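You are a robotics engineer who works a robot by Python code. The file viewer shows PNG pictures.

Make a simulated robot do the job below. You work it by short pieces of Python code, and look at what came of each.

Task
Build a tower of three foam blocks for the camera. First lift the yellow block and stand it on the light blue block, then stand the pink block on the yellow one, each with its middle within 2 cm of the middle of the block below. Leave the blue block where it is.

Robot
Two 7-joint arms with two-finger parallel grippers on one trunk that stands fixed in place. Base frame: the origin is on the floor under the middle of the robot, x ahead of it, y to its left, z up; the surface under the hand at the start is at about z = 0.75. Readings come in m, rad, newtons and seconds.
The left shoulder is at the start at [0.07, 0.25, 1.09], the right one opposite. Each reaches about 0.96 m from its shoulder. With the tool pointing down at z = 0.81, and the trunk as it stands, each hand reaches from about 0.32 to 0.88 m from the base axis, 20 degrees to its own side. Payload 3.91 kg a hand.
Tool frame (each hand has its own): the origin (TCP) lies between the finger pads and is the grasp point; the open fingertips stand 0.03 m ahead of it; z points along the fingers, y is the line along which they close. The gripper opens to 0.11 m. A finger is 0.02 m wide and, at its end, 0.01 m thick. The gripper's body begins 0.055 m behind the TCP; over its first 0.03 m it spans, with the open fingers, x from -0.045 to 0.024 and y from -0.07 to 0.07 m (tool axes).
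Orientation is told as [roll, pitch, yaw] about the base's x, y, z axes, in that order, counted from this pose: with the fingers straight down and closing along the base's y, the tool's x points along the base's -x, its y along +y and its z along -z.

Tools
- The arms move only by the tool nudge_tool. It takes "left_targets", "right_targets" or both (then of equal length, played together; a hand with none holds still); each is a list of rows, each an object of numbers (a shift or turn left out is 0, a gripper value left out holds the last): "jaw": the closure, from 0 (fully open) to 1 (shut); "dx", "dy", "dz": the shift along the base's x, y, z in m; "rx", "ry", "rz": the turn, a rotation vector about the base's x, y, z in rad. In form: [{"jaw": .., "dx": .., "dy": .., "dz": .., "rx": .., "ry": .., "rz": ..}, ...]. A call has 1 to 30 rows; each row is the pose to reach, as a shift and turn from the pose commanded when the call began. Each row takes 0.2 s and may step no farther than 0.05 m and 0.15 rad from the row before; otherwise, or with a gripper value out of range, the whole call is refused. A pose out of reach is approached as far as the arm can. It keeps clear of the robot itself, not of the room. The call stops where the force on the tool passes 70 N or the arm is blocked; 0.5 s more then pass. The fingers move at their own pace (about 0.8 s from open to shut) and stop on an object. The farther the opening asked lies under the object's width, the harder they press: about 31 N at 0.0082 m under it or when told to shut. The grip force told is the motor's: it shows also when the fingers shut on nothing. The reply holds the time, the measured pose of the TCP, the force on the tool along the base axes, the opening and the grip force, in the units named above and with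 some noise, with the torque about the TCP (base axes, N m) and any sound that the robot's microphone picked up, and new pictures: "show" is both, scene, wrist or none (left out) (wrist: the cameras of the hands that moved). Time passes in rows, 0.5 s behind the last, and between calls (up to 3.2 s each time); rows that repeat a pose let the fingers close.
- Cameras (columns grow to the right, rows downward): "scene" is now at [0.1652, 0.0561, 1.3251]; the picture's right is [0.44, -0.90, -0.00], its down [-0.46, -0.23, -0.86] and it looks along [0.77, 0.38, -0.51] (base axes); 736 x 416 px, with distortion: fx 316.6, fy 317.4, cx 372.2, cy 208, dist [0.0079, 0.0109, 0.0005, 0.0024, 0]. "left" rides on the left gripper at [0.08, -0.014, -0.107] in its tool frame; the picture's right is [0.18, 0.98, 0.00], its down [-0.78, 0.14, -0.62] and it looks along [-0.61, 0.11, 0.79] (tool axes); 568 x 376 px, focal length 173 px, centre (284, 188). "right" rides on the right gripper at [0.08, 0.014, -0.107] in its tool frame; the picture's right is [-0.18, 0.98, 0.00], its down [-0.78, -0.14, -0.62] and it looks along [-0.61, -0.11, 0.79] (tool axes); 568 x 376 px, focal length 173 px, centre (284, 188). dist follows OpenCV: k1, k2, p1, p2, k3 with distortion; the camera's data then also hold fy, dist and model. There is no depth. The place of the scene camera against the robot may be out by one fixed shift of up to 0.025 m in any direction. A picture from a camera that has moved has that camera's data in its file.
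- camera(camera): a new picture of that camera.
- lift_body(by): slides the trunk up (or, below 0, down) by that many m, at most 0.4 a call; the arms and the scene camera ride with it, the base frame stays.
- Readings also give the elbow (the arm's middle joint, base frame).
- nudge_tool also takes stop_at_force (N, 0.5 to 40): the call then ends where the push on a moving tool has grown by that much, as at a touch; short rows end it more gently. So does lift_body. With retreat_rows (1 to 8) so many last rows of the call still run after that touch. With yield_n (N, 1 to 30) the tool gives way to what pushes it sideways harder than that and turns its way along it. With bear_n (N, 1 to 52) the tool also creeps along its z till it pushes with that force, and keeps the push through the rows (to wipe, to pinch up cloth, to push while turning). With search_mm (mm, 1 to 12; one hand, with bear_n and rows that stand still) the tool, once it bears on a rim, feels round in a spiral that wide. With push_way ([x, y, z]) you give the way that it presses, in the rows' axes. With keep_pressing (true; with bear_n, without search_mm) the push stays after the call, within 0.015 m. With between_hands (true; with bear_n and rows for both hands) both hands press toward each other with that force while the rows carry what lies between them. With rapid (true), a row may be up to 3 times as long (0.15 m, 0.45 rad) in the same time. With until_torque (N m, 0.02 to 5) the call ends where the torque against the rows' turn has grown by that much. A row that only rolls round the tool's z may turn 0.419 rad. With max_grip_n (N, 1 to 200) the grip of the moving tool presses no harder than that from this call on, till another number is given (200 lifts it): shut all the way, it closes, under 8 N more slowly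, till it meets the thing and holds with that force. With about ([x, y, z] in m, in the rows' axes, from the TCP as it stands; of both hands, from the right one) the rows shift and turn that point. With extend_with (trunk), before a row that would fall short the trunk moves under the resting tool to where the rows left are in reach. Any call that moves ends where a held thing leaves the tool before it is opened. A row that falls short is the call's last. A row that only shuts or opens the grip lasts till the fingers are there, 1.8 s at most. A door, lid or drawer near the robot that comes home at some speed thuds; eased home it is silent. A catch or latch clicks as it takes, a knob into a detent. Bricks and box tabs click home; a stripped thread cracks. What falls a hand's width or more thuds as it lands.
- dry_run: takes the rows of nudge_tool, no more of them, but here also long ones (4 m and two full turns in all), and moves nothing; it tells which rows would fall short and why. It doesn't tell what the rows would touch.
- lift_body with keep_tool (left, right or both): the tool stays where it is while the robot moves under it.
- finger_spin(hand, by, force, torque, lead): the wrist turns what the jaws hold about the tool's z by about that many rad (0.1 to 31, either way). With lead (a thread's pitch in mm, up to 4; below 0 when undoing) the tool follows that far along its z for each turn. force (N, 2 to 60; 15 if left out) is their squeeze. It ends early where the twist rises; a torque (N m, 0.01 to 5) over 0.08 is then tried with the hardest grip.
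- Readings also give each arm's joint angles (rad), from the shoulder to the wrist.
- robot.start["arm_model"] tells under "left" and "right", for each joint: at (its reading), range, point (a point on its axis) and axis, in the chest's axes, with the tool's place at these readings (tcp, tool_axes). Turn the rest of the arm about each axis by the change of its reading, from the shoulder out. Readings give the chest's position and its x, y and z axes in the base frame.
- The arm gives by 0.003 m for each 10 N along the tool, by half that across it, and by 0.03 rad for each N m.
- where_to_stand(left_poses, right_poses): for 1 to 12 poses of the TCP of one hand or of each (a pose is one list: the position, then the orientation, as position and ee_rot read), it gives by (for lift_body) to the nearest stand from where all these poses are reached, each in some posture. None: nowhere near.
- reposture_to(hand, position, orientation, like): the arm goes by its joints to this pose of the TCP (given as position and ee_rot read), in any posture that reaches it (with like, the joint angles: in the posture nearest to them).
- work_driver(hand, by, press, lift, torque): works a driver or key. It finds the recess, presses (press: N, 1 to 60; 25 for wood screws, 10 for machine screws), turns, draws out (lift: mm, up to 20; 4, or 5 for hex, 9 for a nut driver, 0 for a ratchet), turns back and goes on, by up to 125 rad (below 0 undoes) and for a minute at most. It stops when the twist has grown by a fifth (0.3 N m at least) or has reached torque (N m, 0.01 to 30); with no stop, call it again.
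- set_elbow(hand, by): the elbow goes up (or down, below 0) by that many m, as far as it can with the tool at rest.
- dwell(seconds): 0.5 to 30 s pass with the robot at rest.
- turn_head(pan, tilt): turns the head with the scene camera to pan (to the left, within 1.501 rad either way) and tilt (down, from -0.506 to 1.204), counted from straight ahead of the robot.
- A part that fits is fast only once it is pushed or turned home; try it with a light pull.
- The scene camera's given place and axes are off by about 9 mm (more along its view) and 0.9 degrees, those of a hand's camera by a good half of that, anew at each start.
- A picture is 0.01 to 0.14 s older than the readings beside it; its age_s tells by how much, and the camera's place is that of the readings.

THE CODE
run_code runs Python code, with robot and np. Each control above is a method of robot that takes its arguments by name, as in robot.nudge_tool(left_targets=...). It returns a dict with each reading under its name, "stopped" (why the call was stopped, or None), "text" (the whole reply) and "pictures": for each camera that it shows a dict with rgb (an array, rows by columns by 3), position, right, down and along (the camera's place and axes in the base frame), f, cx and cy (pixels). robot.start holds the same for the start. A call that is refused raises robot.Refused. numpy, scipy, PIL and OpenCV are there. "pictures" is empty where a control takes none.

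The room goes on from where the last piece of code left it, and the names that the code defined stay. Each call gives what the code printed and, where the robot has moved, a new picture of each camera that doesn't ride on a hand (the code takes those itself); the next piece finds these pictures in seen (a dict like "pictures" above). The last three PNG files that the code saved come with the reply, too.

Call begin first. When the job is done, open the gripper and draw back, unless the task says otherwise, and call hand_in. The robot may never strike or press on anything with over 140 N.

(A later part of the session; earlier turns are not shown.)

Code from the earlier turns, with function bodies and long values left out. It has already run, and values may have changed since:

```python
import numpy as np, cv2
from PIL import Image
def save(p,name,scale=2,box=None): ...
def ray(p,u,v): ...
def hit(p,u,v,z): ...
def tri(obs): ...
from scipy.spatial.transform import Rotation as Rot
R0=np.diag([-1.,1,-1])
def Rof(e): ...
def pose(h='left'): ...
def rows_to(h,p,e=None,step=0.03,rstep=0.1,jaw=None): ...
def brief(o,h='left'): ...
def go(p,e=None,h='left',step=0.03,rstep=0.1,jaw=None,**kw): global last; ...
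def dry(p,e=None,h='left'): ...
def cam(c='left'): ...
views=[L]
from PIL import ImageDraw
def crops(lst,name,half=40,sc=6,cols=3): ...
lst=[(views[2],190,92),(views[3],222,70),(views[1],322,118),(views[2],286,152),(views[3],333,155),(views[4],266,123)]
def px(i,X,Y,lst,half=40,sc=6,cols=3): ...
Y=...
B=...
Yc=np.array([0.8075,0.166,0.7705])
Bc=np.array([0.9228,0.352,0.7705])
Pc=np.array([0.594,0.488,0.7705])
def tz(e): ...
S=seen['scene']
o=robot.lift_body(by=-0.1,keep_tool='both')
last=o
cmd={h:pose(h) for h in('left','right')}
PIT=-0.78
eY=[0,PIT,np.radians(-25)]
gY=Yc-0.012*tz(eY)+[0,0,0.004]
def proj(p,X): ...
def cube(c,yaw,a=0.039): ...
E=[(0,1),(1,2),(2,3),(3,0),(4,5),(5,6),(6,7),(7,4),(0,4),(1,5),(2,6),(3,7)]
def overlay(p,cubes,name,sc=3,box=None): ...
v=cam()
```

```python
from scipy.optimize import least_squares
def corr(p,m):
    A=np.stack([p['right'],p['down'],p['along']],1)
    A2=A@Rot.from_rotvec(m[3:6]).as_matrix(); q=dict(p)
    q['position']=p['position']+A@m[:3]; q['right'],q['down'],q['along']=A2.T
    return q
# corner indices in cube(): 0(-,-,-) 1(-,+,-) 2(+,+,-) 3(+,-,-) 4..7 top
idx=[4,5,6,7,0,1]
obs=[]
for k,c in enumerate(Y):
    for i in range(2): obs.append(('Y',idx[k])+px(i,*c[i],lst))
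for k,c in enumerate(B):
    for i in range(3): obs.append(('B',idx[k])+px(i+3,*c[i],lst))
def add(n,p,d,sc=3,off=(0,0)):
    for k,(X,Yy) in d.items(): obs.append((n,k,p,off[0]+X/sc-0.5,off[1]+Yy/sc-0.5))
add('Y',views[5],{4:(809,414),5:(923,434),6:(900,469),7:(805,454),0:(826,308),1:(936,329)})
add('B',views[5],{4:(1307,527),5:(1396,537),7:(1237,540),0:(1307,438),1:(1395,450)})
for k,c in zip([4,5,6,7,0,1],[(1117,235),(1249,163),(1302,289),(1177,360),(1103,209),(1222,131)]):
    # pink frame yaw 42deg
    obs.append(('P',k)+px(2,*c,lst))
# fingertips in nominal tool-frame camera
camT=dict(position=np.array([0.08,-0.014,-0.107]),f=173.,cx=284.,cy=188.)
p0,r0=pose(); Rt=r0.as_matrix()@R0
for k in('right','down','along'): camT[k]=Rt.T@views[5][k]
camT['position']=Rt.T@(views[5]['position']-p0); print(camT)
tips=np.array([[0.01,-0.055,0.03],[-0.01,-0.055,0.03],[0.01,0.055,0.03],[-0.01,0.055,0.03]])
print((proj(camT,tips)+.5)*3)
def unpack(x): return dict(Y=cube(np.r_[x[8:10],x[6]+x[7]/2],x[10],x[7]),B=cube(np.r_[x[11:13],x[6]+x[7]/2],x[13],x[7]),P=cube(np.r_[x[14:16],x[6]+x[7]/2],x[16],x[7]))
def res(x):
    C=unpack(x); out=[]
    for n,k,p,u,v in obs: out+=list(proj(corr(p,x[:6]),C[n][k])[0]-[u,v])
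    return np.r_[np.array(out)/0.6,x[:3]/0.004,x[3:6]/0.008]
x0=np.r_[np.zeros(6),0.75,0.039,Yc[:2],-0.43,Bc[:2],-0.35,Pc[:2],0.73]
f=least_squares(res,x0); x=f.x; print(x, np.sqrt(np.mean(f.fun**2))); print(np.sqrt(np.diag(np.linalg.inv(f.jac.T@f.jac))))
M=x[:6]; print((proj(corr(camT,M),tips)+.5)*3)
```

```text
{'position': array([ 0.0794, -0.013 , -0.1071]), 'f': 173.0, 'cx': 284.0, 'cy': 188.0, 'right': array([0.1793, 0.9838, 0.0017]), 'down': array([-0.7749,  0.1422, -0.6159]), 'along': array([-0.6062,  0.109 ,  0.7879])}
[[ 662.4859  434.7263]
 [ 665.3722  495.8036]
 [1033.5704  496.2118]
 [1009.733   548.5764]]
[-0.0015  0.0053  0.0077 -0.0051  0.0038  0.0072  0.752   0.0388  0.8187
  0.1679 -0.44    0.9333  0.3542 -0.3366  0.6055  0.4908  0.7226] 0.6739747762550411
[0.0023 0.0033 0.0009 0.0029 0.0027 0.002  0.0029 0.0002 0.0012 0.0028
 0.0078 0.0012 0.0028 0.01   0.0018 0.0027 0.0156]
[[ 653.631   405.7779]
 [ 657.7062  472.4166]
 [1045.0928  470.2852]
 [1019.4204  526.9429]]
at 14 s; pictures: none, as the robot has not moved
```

```python
tipobs=np.array([(665,411),(668,470),(1060,480),(1035,528)])/3-0.5
def res2(x): return np.r_[res(x),((proj(corr(camT,x[:6]),tips)-tipobs)/1.5).ravel()]
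f=least_squares(res2,x); x=f.x; print(x, np.sqrt(np.mean(f.fun**2)));M=x[:6]; print((proj(corr(camT,M),tips)+.5)*3)
zt=x[6];a=x[7]
Yc=np.r_[x[8:10],zt+a/2];Bc=np.r_[x[11:13],zt+a/2];Pc=np.r_[x[14:16],zt+a/2]
eY=[0,PIT,x[10]]
gY=Yc-0.012*tz(eY)+[0,0,0.004]; print(gY)
go(gY-0.025*tz(eY),eY,step=0.015)
v=cam(); views.append(v); overlay(corr(v,M),[cube(Yc,x[10]),cube(Bc,x[13])],'a.png')
print(v['position'])
```

```text
[-0.0045  0.0042  0.0086 -0.0035  0.0021  0.0065  0.7504  0.0388  0.8192
  0.1641 -0.4401  0.9338  0.3506 -0.3381  0.6054  0.4871  0.7224] 0.7030052680148585
[[ 664.9858  409.7377]
 [ 668.1625  476.4643]
 [1057.9566  474.4842]
 [1031.198   531.2329]]
[0.8116 0.1677 0.7824]
stopped None | pos [0.796, 0.1764, 0.8002] rot [-0.005, -0.785, -0.439] F [0.4, -1.1, 0.0] w 0.1101 gf 0.1 elbow [0.3898, 0.4676, 0.8859]
[0.6718 0.2204 0.8204]
at 16 s; pictures: scene, a.png
```

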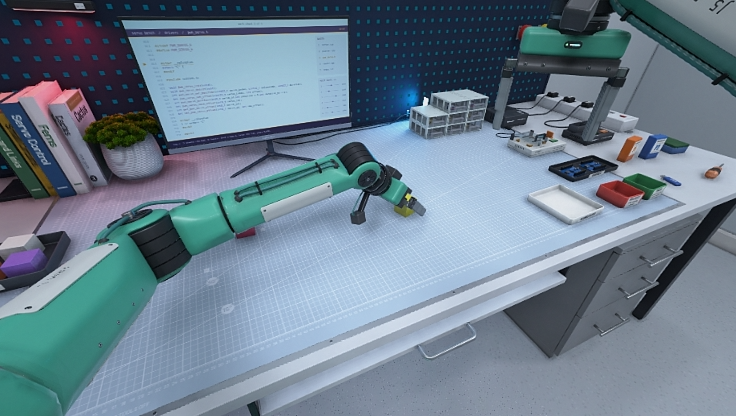

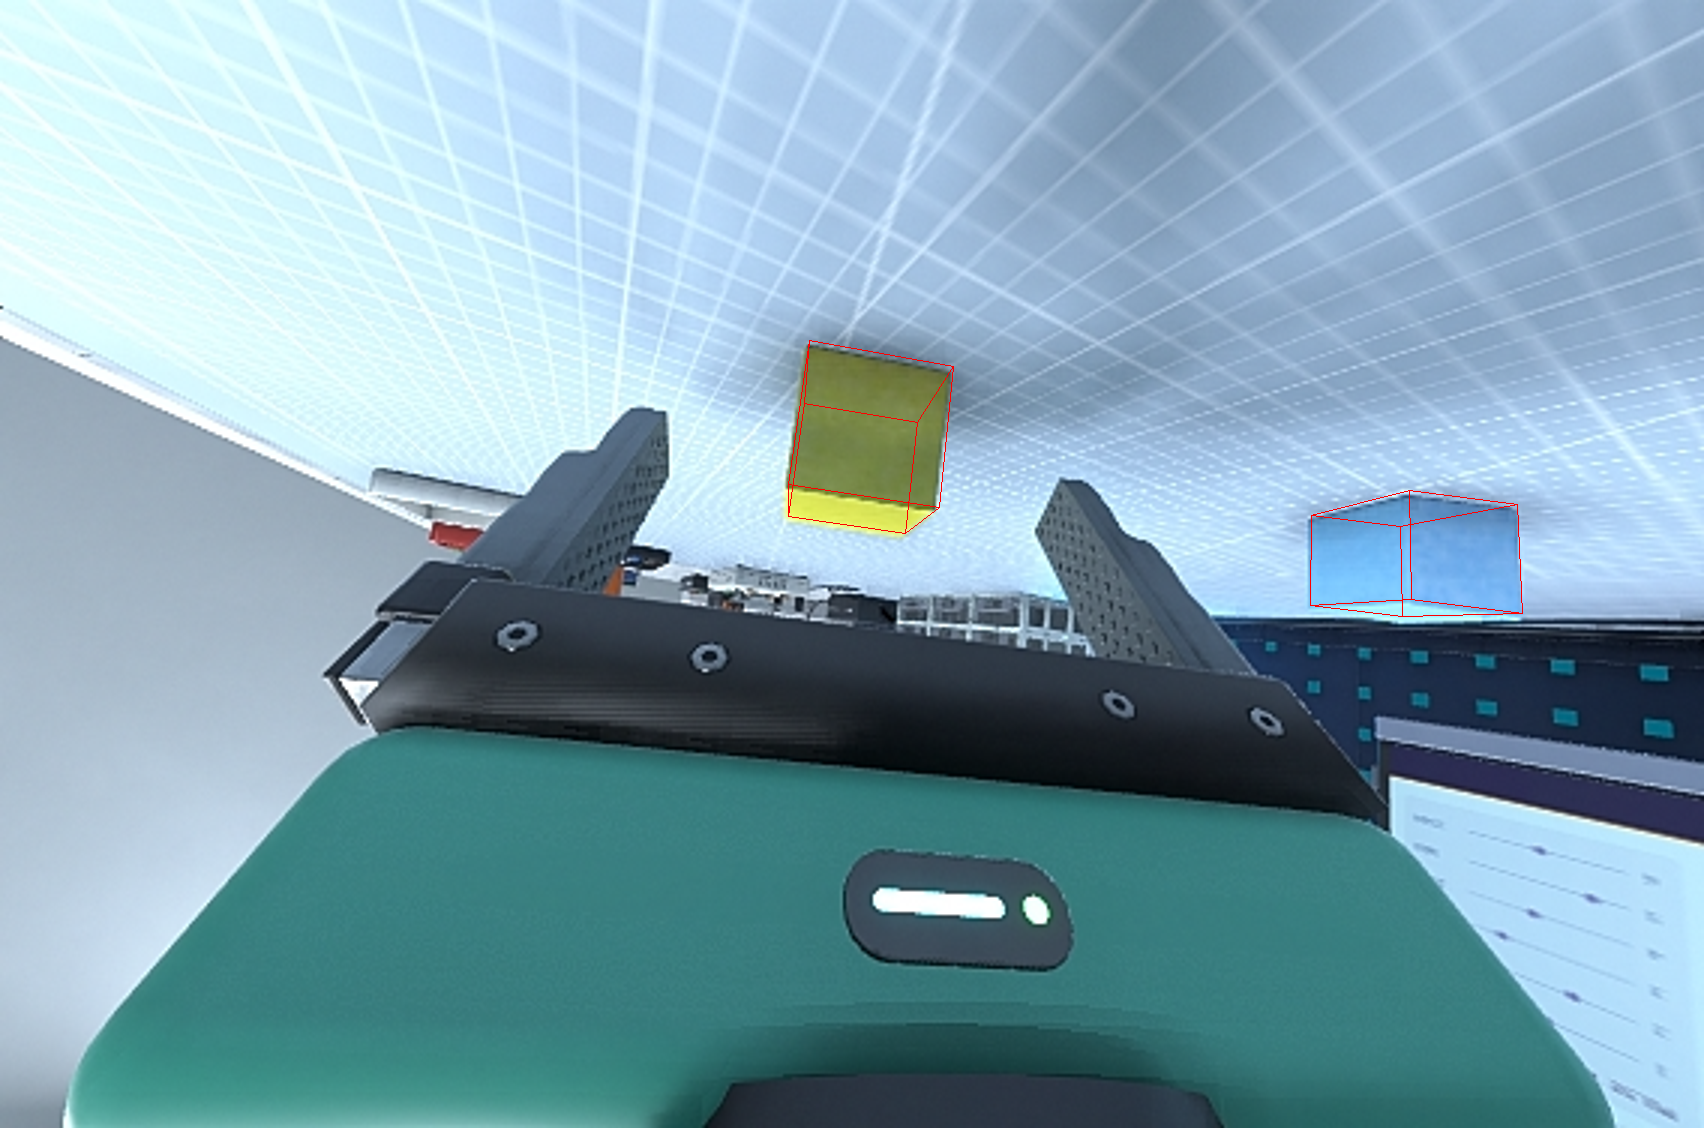

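```python
for yaw in (-0.338,-0.2,-0.1):
    e=[0,PIT,yaw]
    for dz in (0.043,0.082,0.11):
        print(yaw,dz,end=' '); dry(Bc+[0.004,0,dz]-0.012*tz(e),e)
```

```text
-0.338 0.043 every row is in reach
-0.338 0.082 every row is in reach
-0.338 0.11 every row is in reach
-0.2 0.043 every row is in reach
-0.2 0.082 every row is in reach
-0.2 0.11 every row is in reach
-0.1 0.043 every row is in reach
-0.1 0.082 every row is in reach
-0.1 0.11 every row is in reach
at 16 s; pictures: scene
```

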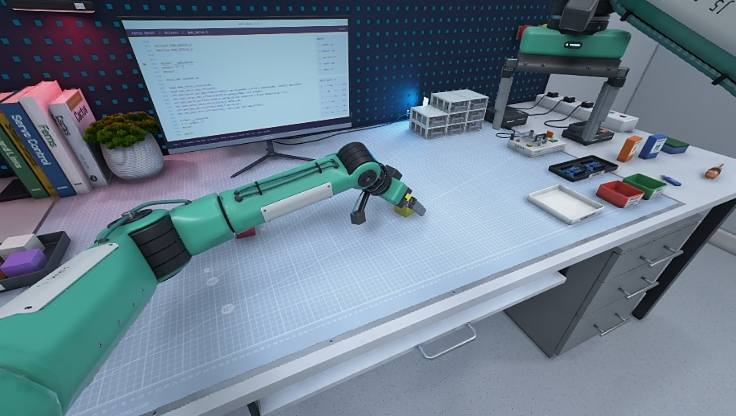

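```python
def jaw(j,n=3,h='left',**kw):
    global last
    o=robot.nudge_tool(**{h+'_targets':[dict(jaw=j)]*n},**kw); last=o; brief(o,h); return o
o=go(gY,eY,step=0.006,stop_at_force=5)
if not o['stopped']:
    jaw(0.5,2); jaw(1.0,5,max_grip_n=10)
v=cam(); views.append(v); overlay(corr(v,M),[cube(Yc,x[10]),cube(Bc,x[13])],'a.png')
gpY=pose()
```

```text
stopped None | pos [0.8114, 0.1687, 0.7817] rot [-0.005, -0.784, -0.441] F [-0.1, -0.9, -0.5] w 0.1101 gf 0.1 elbow [0.397, 0.4529, 0.8806]
stopped None | pos [0.8124, 0.1677, 0.7816] rot [-0.002, -0.789, -0.446] F [0.2, -0.2, -1.6] w 0.0551 gf 0.0 elbow [0.3948, 0.4527, 0.878]
stopped None | pos [0.8121, 0.1675, 0.782] rot [-0.006, -0.786, -0.443] F [0.2, 1.0, 0.9] w 0.0397 gf 7.9 elbow [0.3948, 0.4527, 0.878]
at 20 s; pictures: scene, a.png
```

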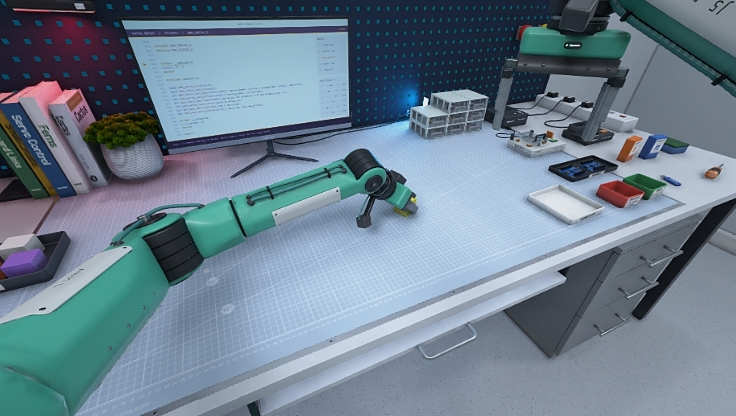

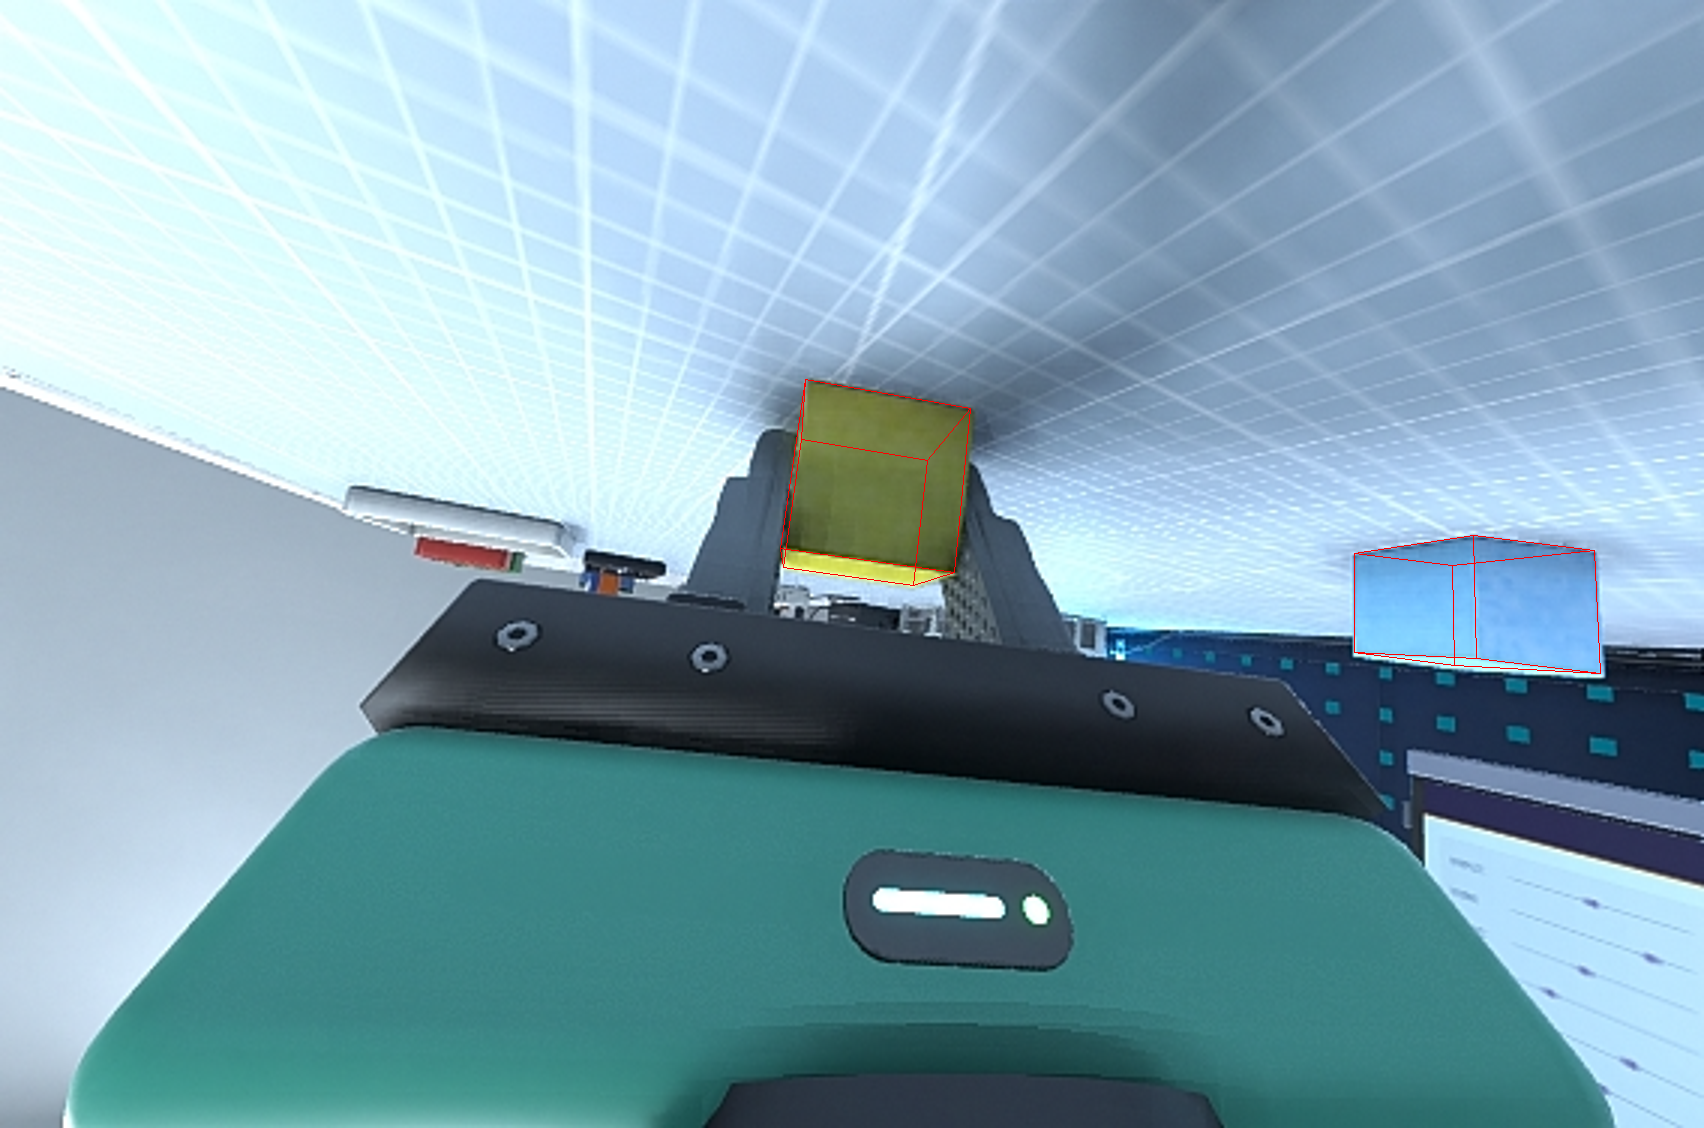

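```python
heldY=gpY[1].inv().apply(cube(Yc,x[10])-gpY[0])
def held(H):
    p,r=pose(); return r.apply(H)+p
go(gY+[0,0,0.085],eY,step=0.015)
eB=[0,PIT,x[13]]
off=Rof(eB).apply(heldY.mean(0))
pY=Bc+[0,0,0.04]-off; print(pY)
go(pY+[0,0,0.04],eB,step=0.02)
go(pY+[0,0,0.025],eB,step=0.01)
v=cam(); views.append(v); overlay(corr(v,M),[held(heldY),cube(Bc,x[13])],'a.png')
print(held(heldY).mean(0),Bc,last['left_joint angles'])
```

```text
stopped None | pos [0.8119, 0.1672, 0.8666] rot [-0.006, -0.787, -0.439] F [0.2, -0.5, -0.6] w 0.0397 gf 7.5 elbow [0.4062, 0.4509, 0.9192]
[0.9264 0.3531 0.822 ]
stopped None | pos [0.9279, 0.3536, 0.8617] rot [-0.006, -0.79, -0.334] F [0.2, -0.6, 0.2] w 0.0397 gf 7.9 elbow [0.4313, 0.4213, 0.9459]
stopped None | pos [0.9258, 0.3544, 0.8454] rot [-0.002, -0.79, -0.338] F [-0.5, 0.2, 0.1] w 0.0397 gf 8.2 elbow [0.4274, 0.4208, 0.941]
[0.9333 0.3518 0.8333] [0.9338 0.3506 0.7699] [1.381, 0.487, -1.025, 0.681, 1.306, -0.942, -0.278]
at 26 s; pictures: scene, a.png
```

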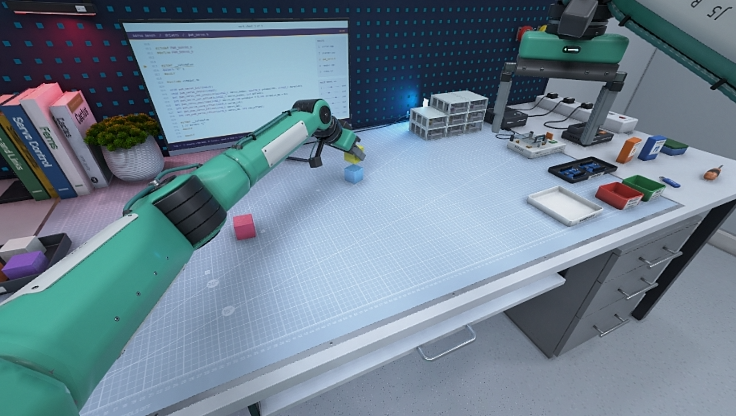

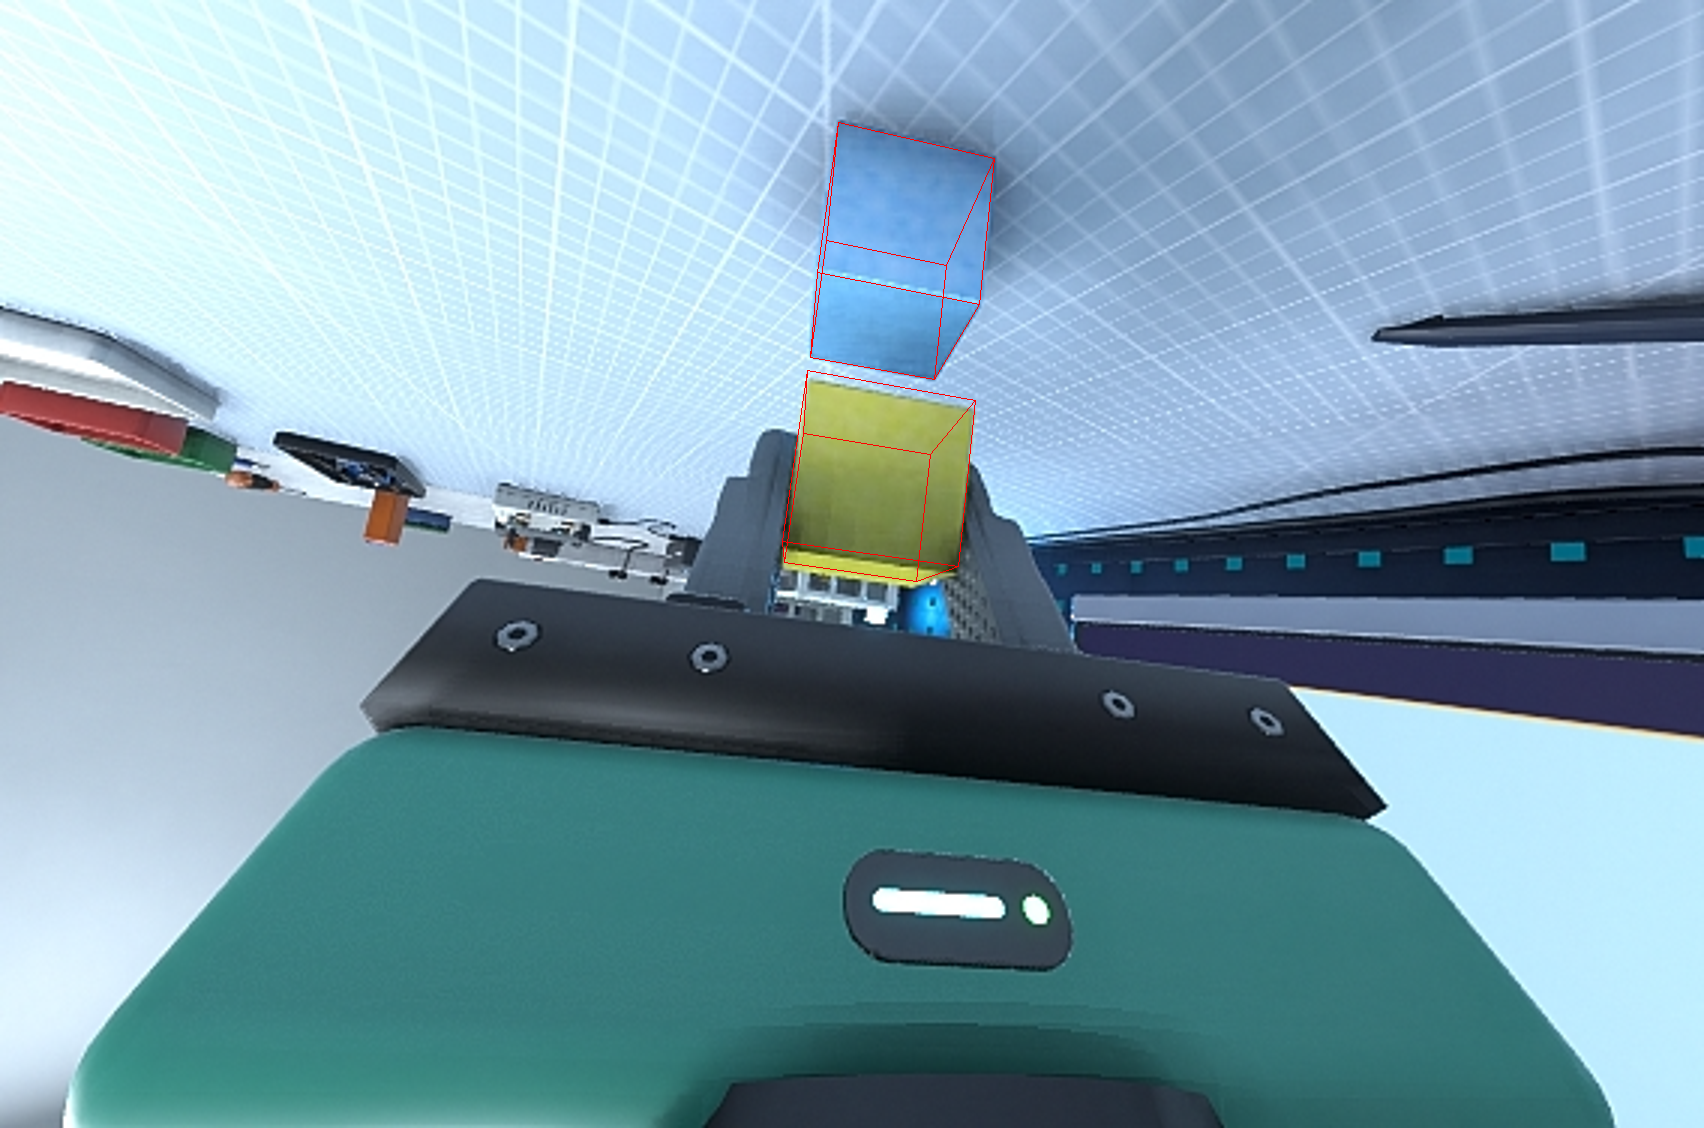

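```python
pY=pY+[0.0005,-0.0008,0]
go(pY+[0,0,0.007],eB,step=0.006,stop_at_force=4)
o=go(pY+[0,0,-0.003],eB,step=0.001,stop_at_force=2.5)
v=cam(); views.append(v); overlay(corr(v,M),[cube(Bc+[0,0,0.04],x[13]),cube(Bc,x[13])],'a.png')
print(held(heldY).mean(0),Bc)
o=robot.dwell(seconds=0.6); last=o; brief(o)
```

```text
stopped None | pos [0.928, 0.353, 0.8274] rot [-0.004, -0.791, -0.335] F [-0.8, 0.3, -0.6] w 0.0397 gf 8.4 elbow [0.4274, 0.42, 0.9315]
t: 29.7
left_position: [0.9268, 0.3521, 0.8218]
left_ee_rot: [-0.004, -0.791, -0.335]
left_force: [-0.3, 0.5, 2.9]
left_moment: [0.0, 0.01, 0.02]
left_grip_width: 0.0397
left_grip_force: 7.0
left_joint angles: [1.347, 0.475, -1.014, 0.663, 1.3, -0.911, -0.295]
left_elbow: [0.4264, 0.4206, 0.9282]
right_position: [0.6681, -0.0581, 1.0748]
right_ee_rot: [-0.004, 0.001, 0.001]
right_force: [0.4, 0.7, -0.6]
right_moment: [0.0, 0.0, 0.0]
right_grip_width: 0.1098
right_grip_force: 0.1
right_joint angles: [1.838, 0.215, -1.258, 1.098, -1.496, 2.014, -2.203]
right_elbow: [0.4455, -0.3186, 1.1074]
left joints allow a turn about the tool's z of: [2.618, -3.316]
trunk travel left (down, up): [-0.433, 0.507]
chest position: [0.0049, 0.0015, 0.9973]
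chest axes: [[1.0, 0.0, -0.0049], [0.0, 1.0, -0.0008], [0.0049, 0.0008, 1.0]]
head pan, tilt: [0.351, 0.599]
stopped in row 11 (left hand): the force on the tool changed by as much as was asked; the commanded pose now lies on the row's line, as far along as the tool got
[0.9343 0.3495 0.8097] [0.9338 0.3506 0.7699]
stopped None | pos [0.9266, 0.3521, 0.8217] rot [-0.004, -0.791, -0.335] F [-0.6, -1.1, 1.5] w 0.0397 gf 7.6 elbow [0.4264, 0.4206, 0.9282]
at 30 s; pictures: scene, a.png
```

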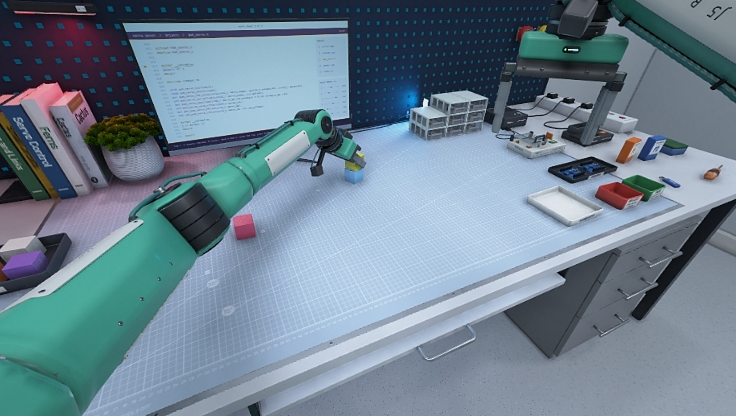

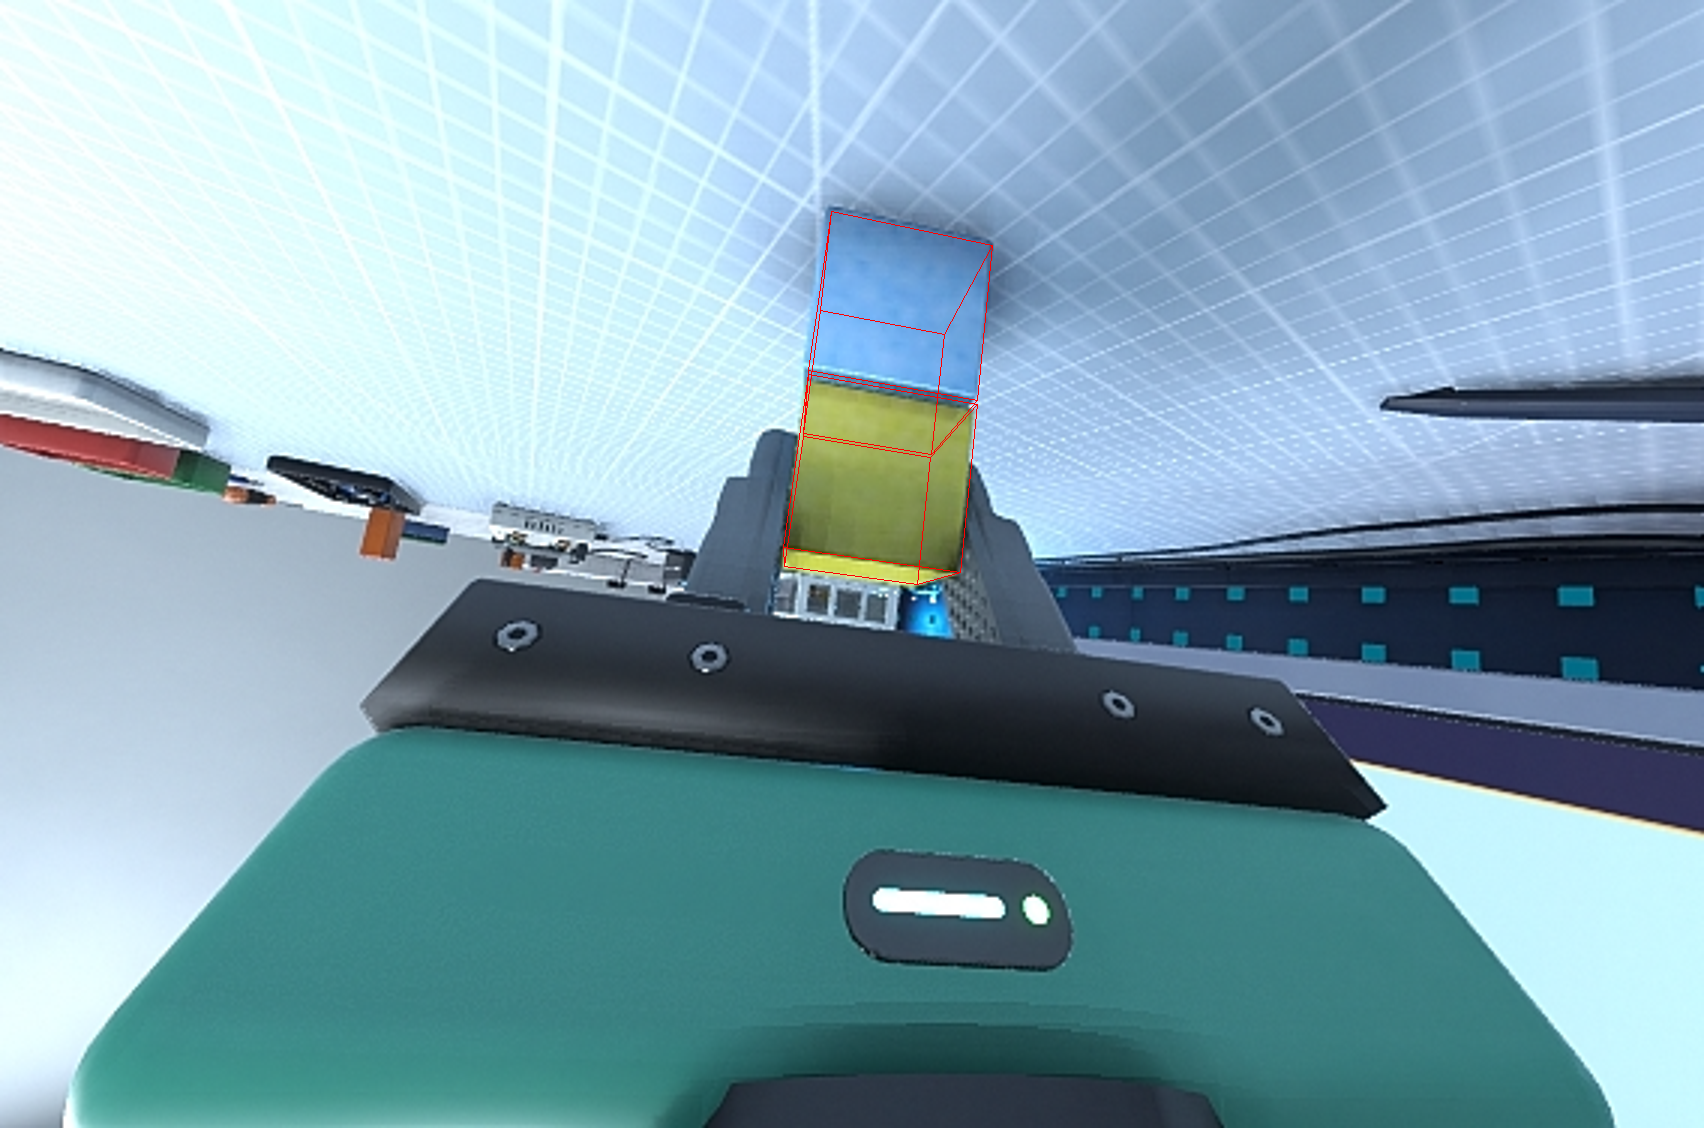

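```python
jaw(0.55,2); jaw(0.0,3)
p=cmd['left'][0]
go(p-0.07*tz(eB)+[0,0,0.01],eB,step=0.012)
v=cam(); views.append(v); overlay(corr(v,M),[cube(Bc+[0,0,0.04],x[13]),cube(Bc,x[13])],'a.png')
eP=[0,PIT,x[16]]
gP=Pc-0.012*tz(eP)+[0,0,0.004]; print(gP)
dry(gP-0.05*tz(eP)+[0,0,0.09],eP); dry(gP,eP)
eP2=[0,PIT,x[16]-np.pi/2]
gP2=Pc-0.012*tz(eP2)+[0,0,0.004]; dry(gP2,eP2)
```

```text
stopped None | pos [0.9264, 0.3519, 0.8215] rot [0.003, -0.785, -0.342] F [-1.1, -0.6, -0.6] w 0.0497 gf 0.0 elbow [0.4258, 0.4189, 0.9296]
stopped None | pos [0.927, 0.3522, 0.8219] rot [0.0, -0.782, -0.338] F [0.2, 0.0, -0.6] w 0.1102 gf 0.0 elbow [0.4276, 0.4171, 0.9261]
stopped None | pos [0.8795, 0.3683, 0.8816] rot [0.01, -0.776, -0.345] F [-0.2, -0.1, -0.3] w 0.1102 gf 0.0 elbow [0.3955, 0.4814, 0.936]
[0.599  0.4815 0.7824]
every row is in reach
every row is in reach
every row is in reach
at 35 s; pictures: scene, a.png
```

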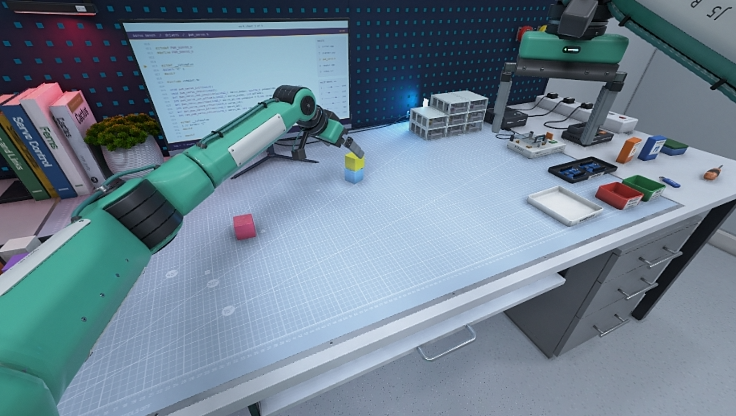

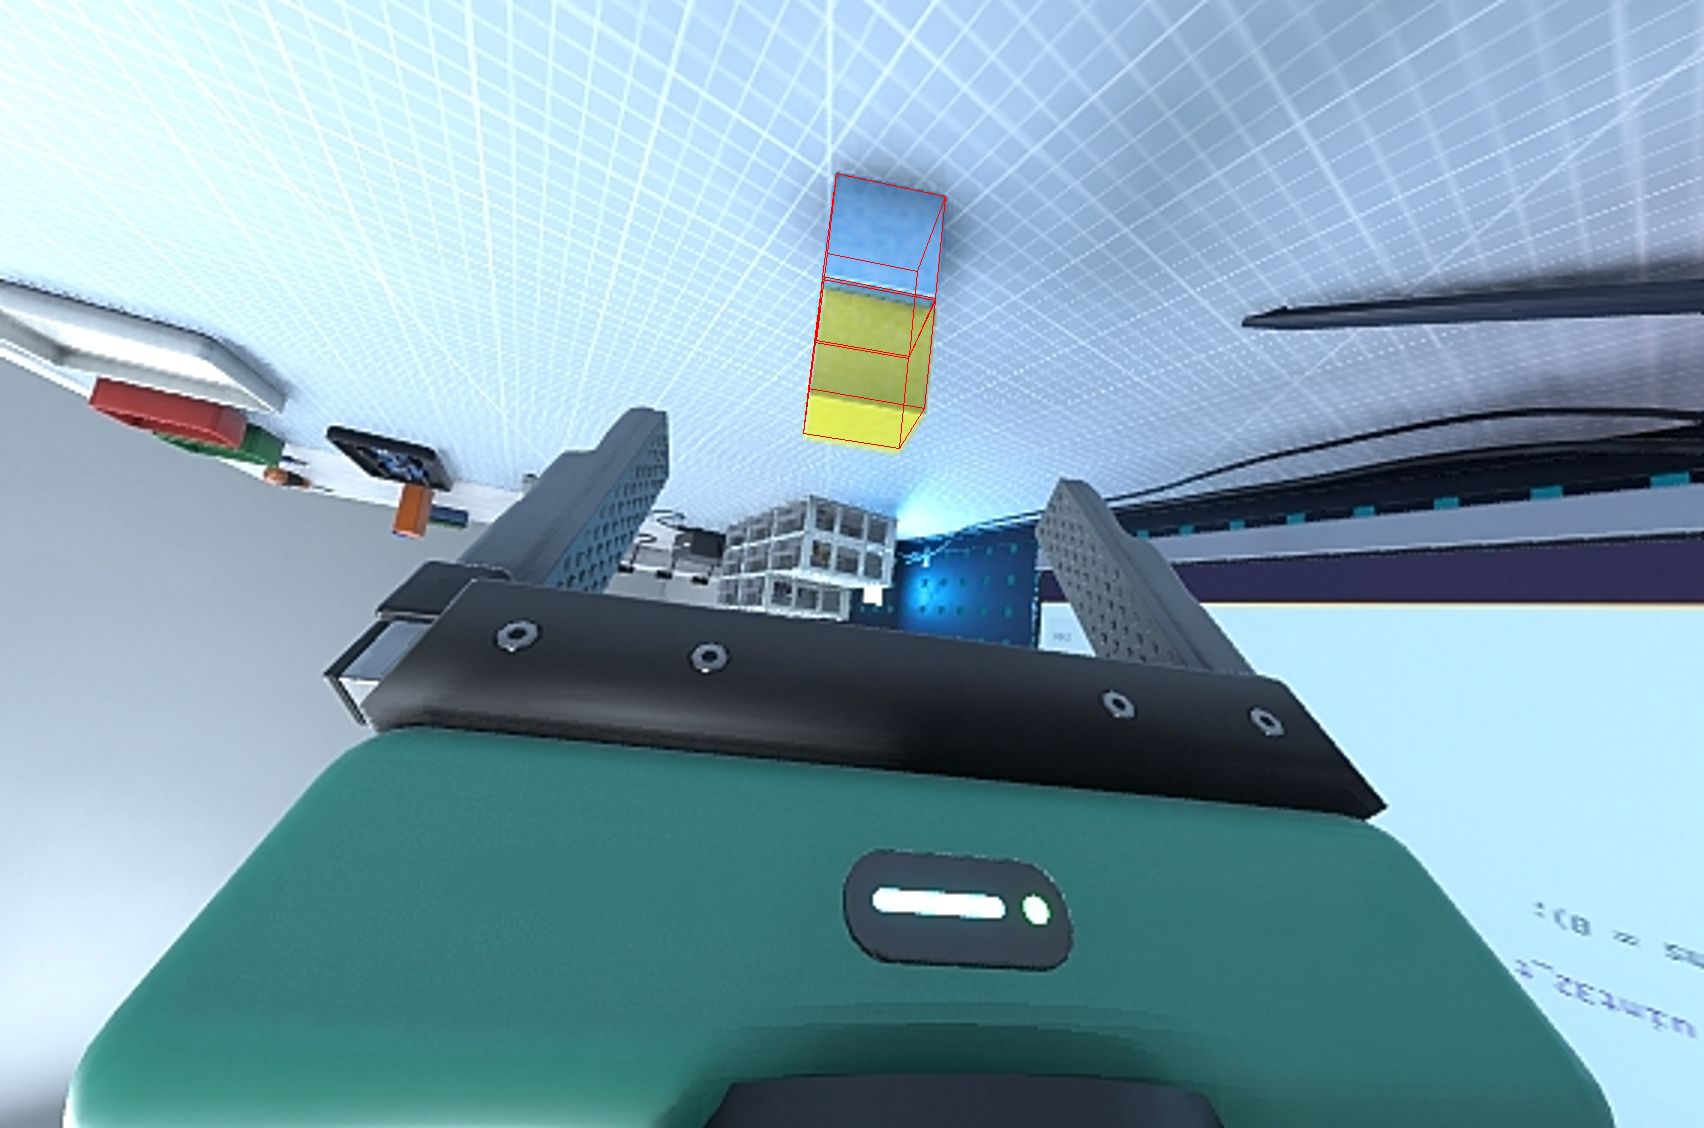

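```python
go([0.78,0.40,0.93],[0,PIT,-0.1])
o=robot.lift_body(by=0.1,keep_tool='both'); last=o; brief(o); cmd['left']=pose()
pre=gP-0.06*tz(eP)+[0,0,0.08]
dry(pre,eP)
go(pre,eP,step=0.025)
print(last['left_joint angles'])
v=cam(); views.append(v); overlay(corr(v,M),[cube(Pc,x[16])],'a.png')
```

```text
stopped None | pos [0.7788, 0.4001, 0.9287] rot [0.006, -0.778, -0.11] F [0.2, 0.2, 0.2] w 0.1102 gf 0.0 elbow [0.3241, 0.5583, 0.9441]
stopped None | pos [0.7804, 0.4017, 0.9292] rot [0.009, -0.779, -0.111] F [-0.4, -0.5, -0.5] w 0.1102 gf 0.0 elbow [0.307, 0.5592, 1.0108]
every row is in reach
stopped None | pos [0.567, 0.4513, 0.9045] rot [-0.004, -0.777, 0.727] F [0.6, -0.5, 1.0] w 0.1102 gf 0.2 elbow [0.1965, 0.621, 1.0253]
[0.99, 1.239, -1.061, 2.121, 0.614, -1.597, 1.522]
at 41 s; pictures: scene, a.png
```

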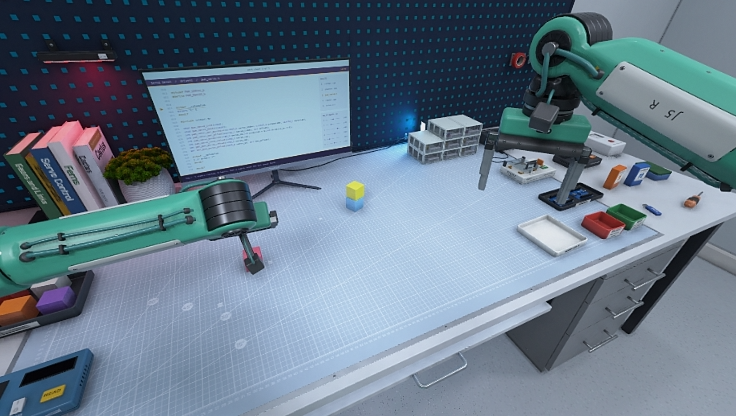

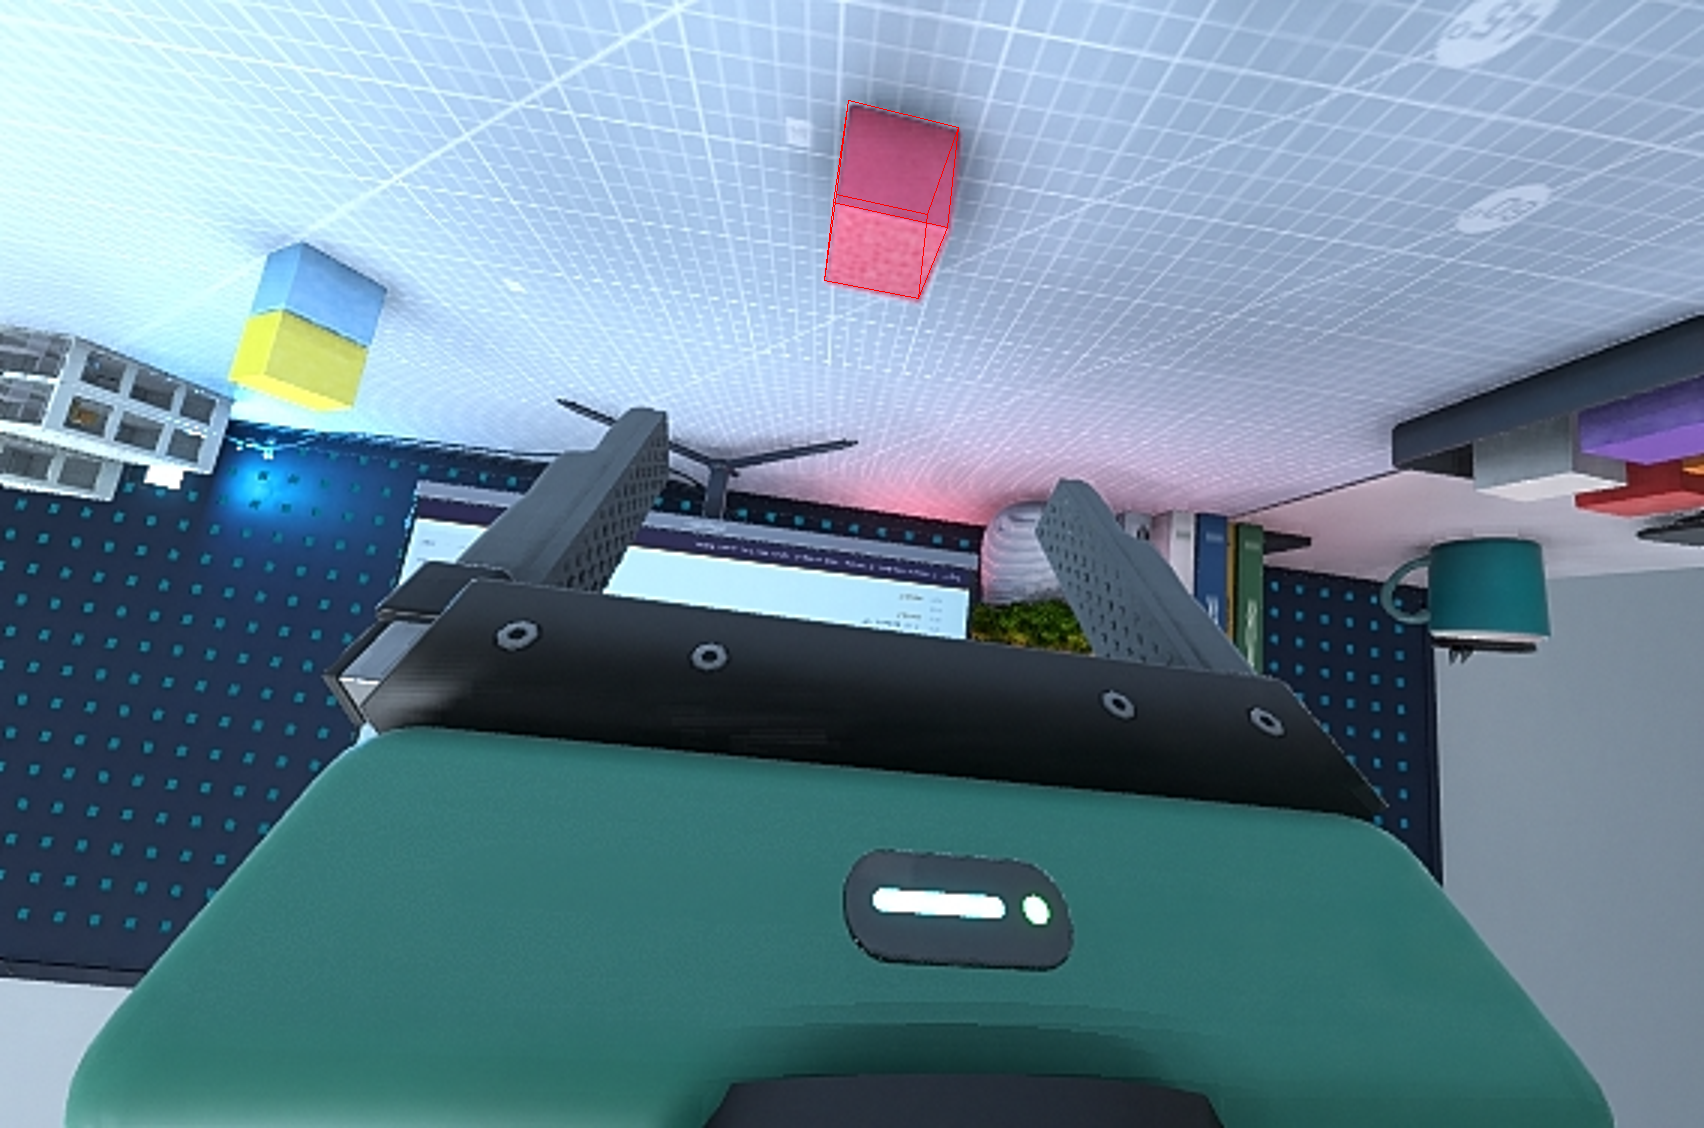

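```python
go(gP-0.05*tz(eP)+[0,0,0.01],eP,step=0.02)
go(gP-0.025*tz(eP),eP,step=0.012)
v=cam(); overlay(corr(v,M),[cube(Pc,x[16])],'a.png',box=(180,60,400,260),sc=4)
o=go(gP,eP,step=0.006,stop_at_force=5)
if not o['stopped']:
    jaw(0.5,2); jaw(1.0,5,max_grip_n=10)
v=cam(); views.append(v); overlay(corr(v,M),[cube(Pc,x[16])],'b.png',box=(180,60,400,260),sc=4)
gpP=pose()
```

```text
stopped None | pos [0.5715, 0.457, 0.8283] rot [-0.002, -0.777, 0.727] F [-0.3, 0.4, -0.1] w 0.1102 gf 0.0 elbow [0.198, 0.6176, 1.0016]
stopped None | pos [0.5863, 0.4684, 0.801] rot [-0.004, -0.777, 0.727] F [0.8, 0.1, -0.8] w 0.1102 gf 0.0 elbow [0.1987, 0.6129, 0.9976]
stopped None | pos [0.6005, 0.4794, 0.7829] rot [-0.004, -0.777, 0.727] F [-0.3, -1.0, -0.9] w 0.1102 gf 0.1 elbow [0.2047, 0.6103, 0.9865]
stopped None | pos [0.5991, 0.4799, 0.7822] rot [-0.005, -0.776, 0.728] F [-0.4, -0.5, -0.5] w 0.0559 gf 0.2 elbow [0.2044, 0.6102, 0.9873]
stopped None | pos [0.5992, 0.48, 0.7827] rot [-0.01, -0.777, 0.729] F [0.4, -0.3, 1.9] w 0.0398 gf 8.8 elbow [0.2044, 0.6102, 0.9873]
at 51 s; pictures: scene, a.png, b.png
```

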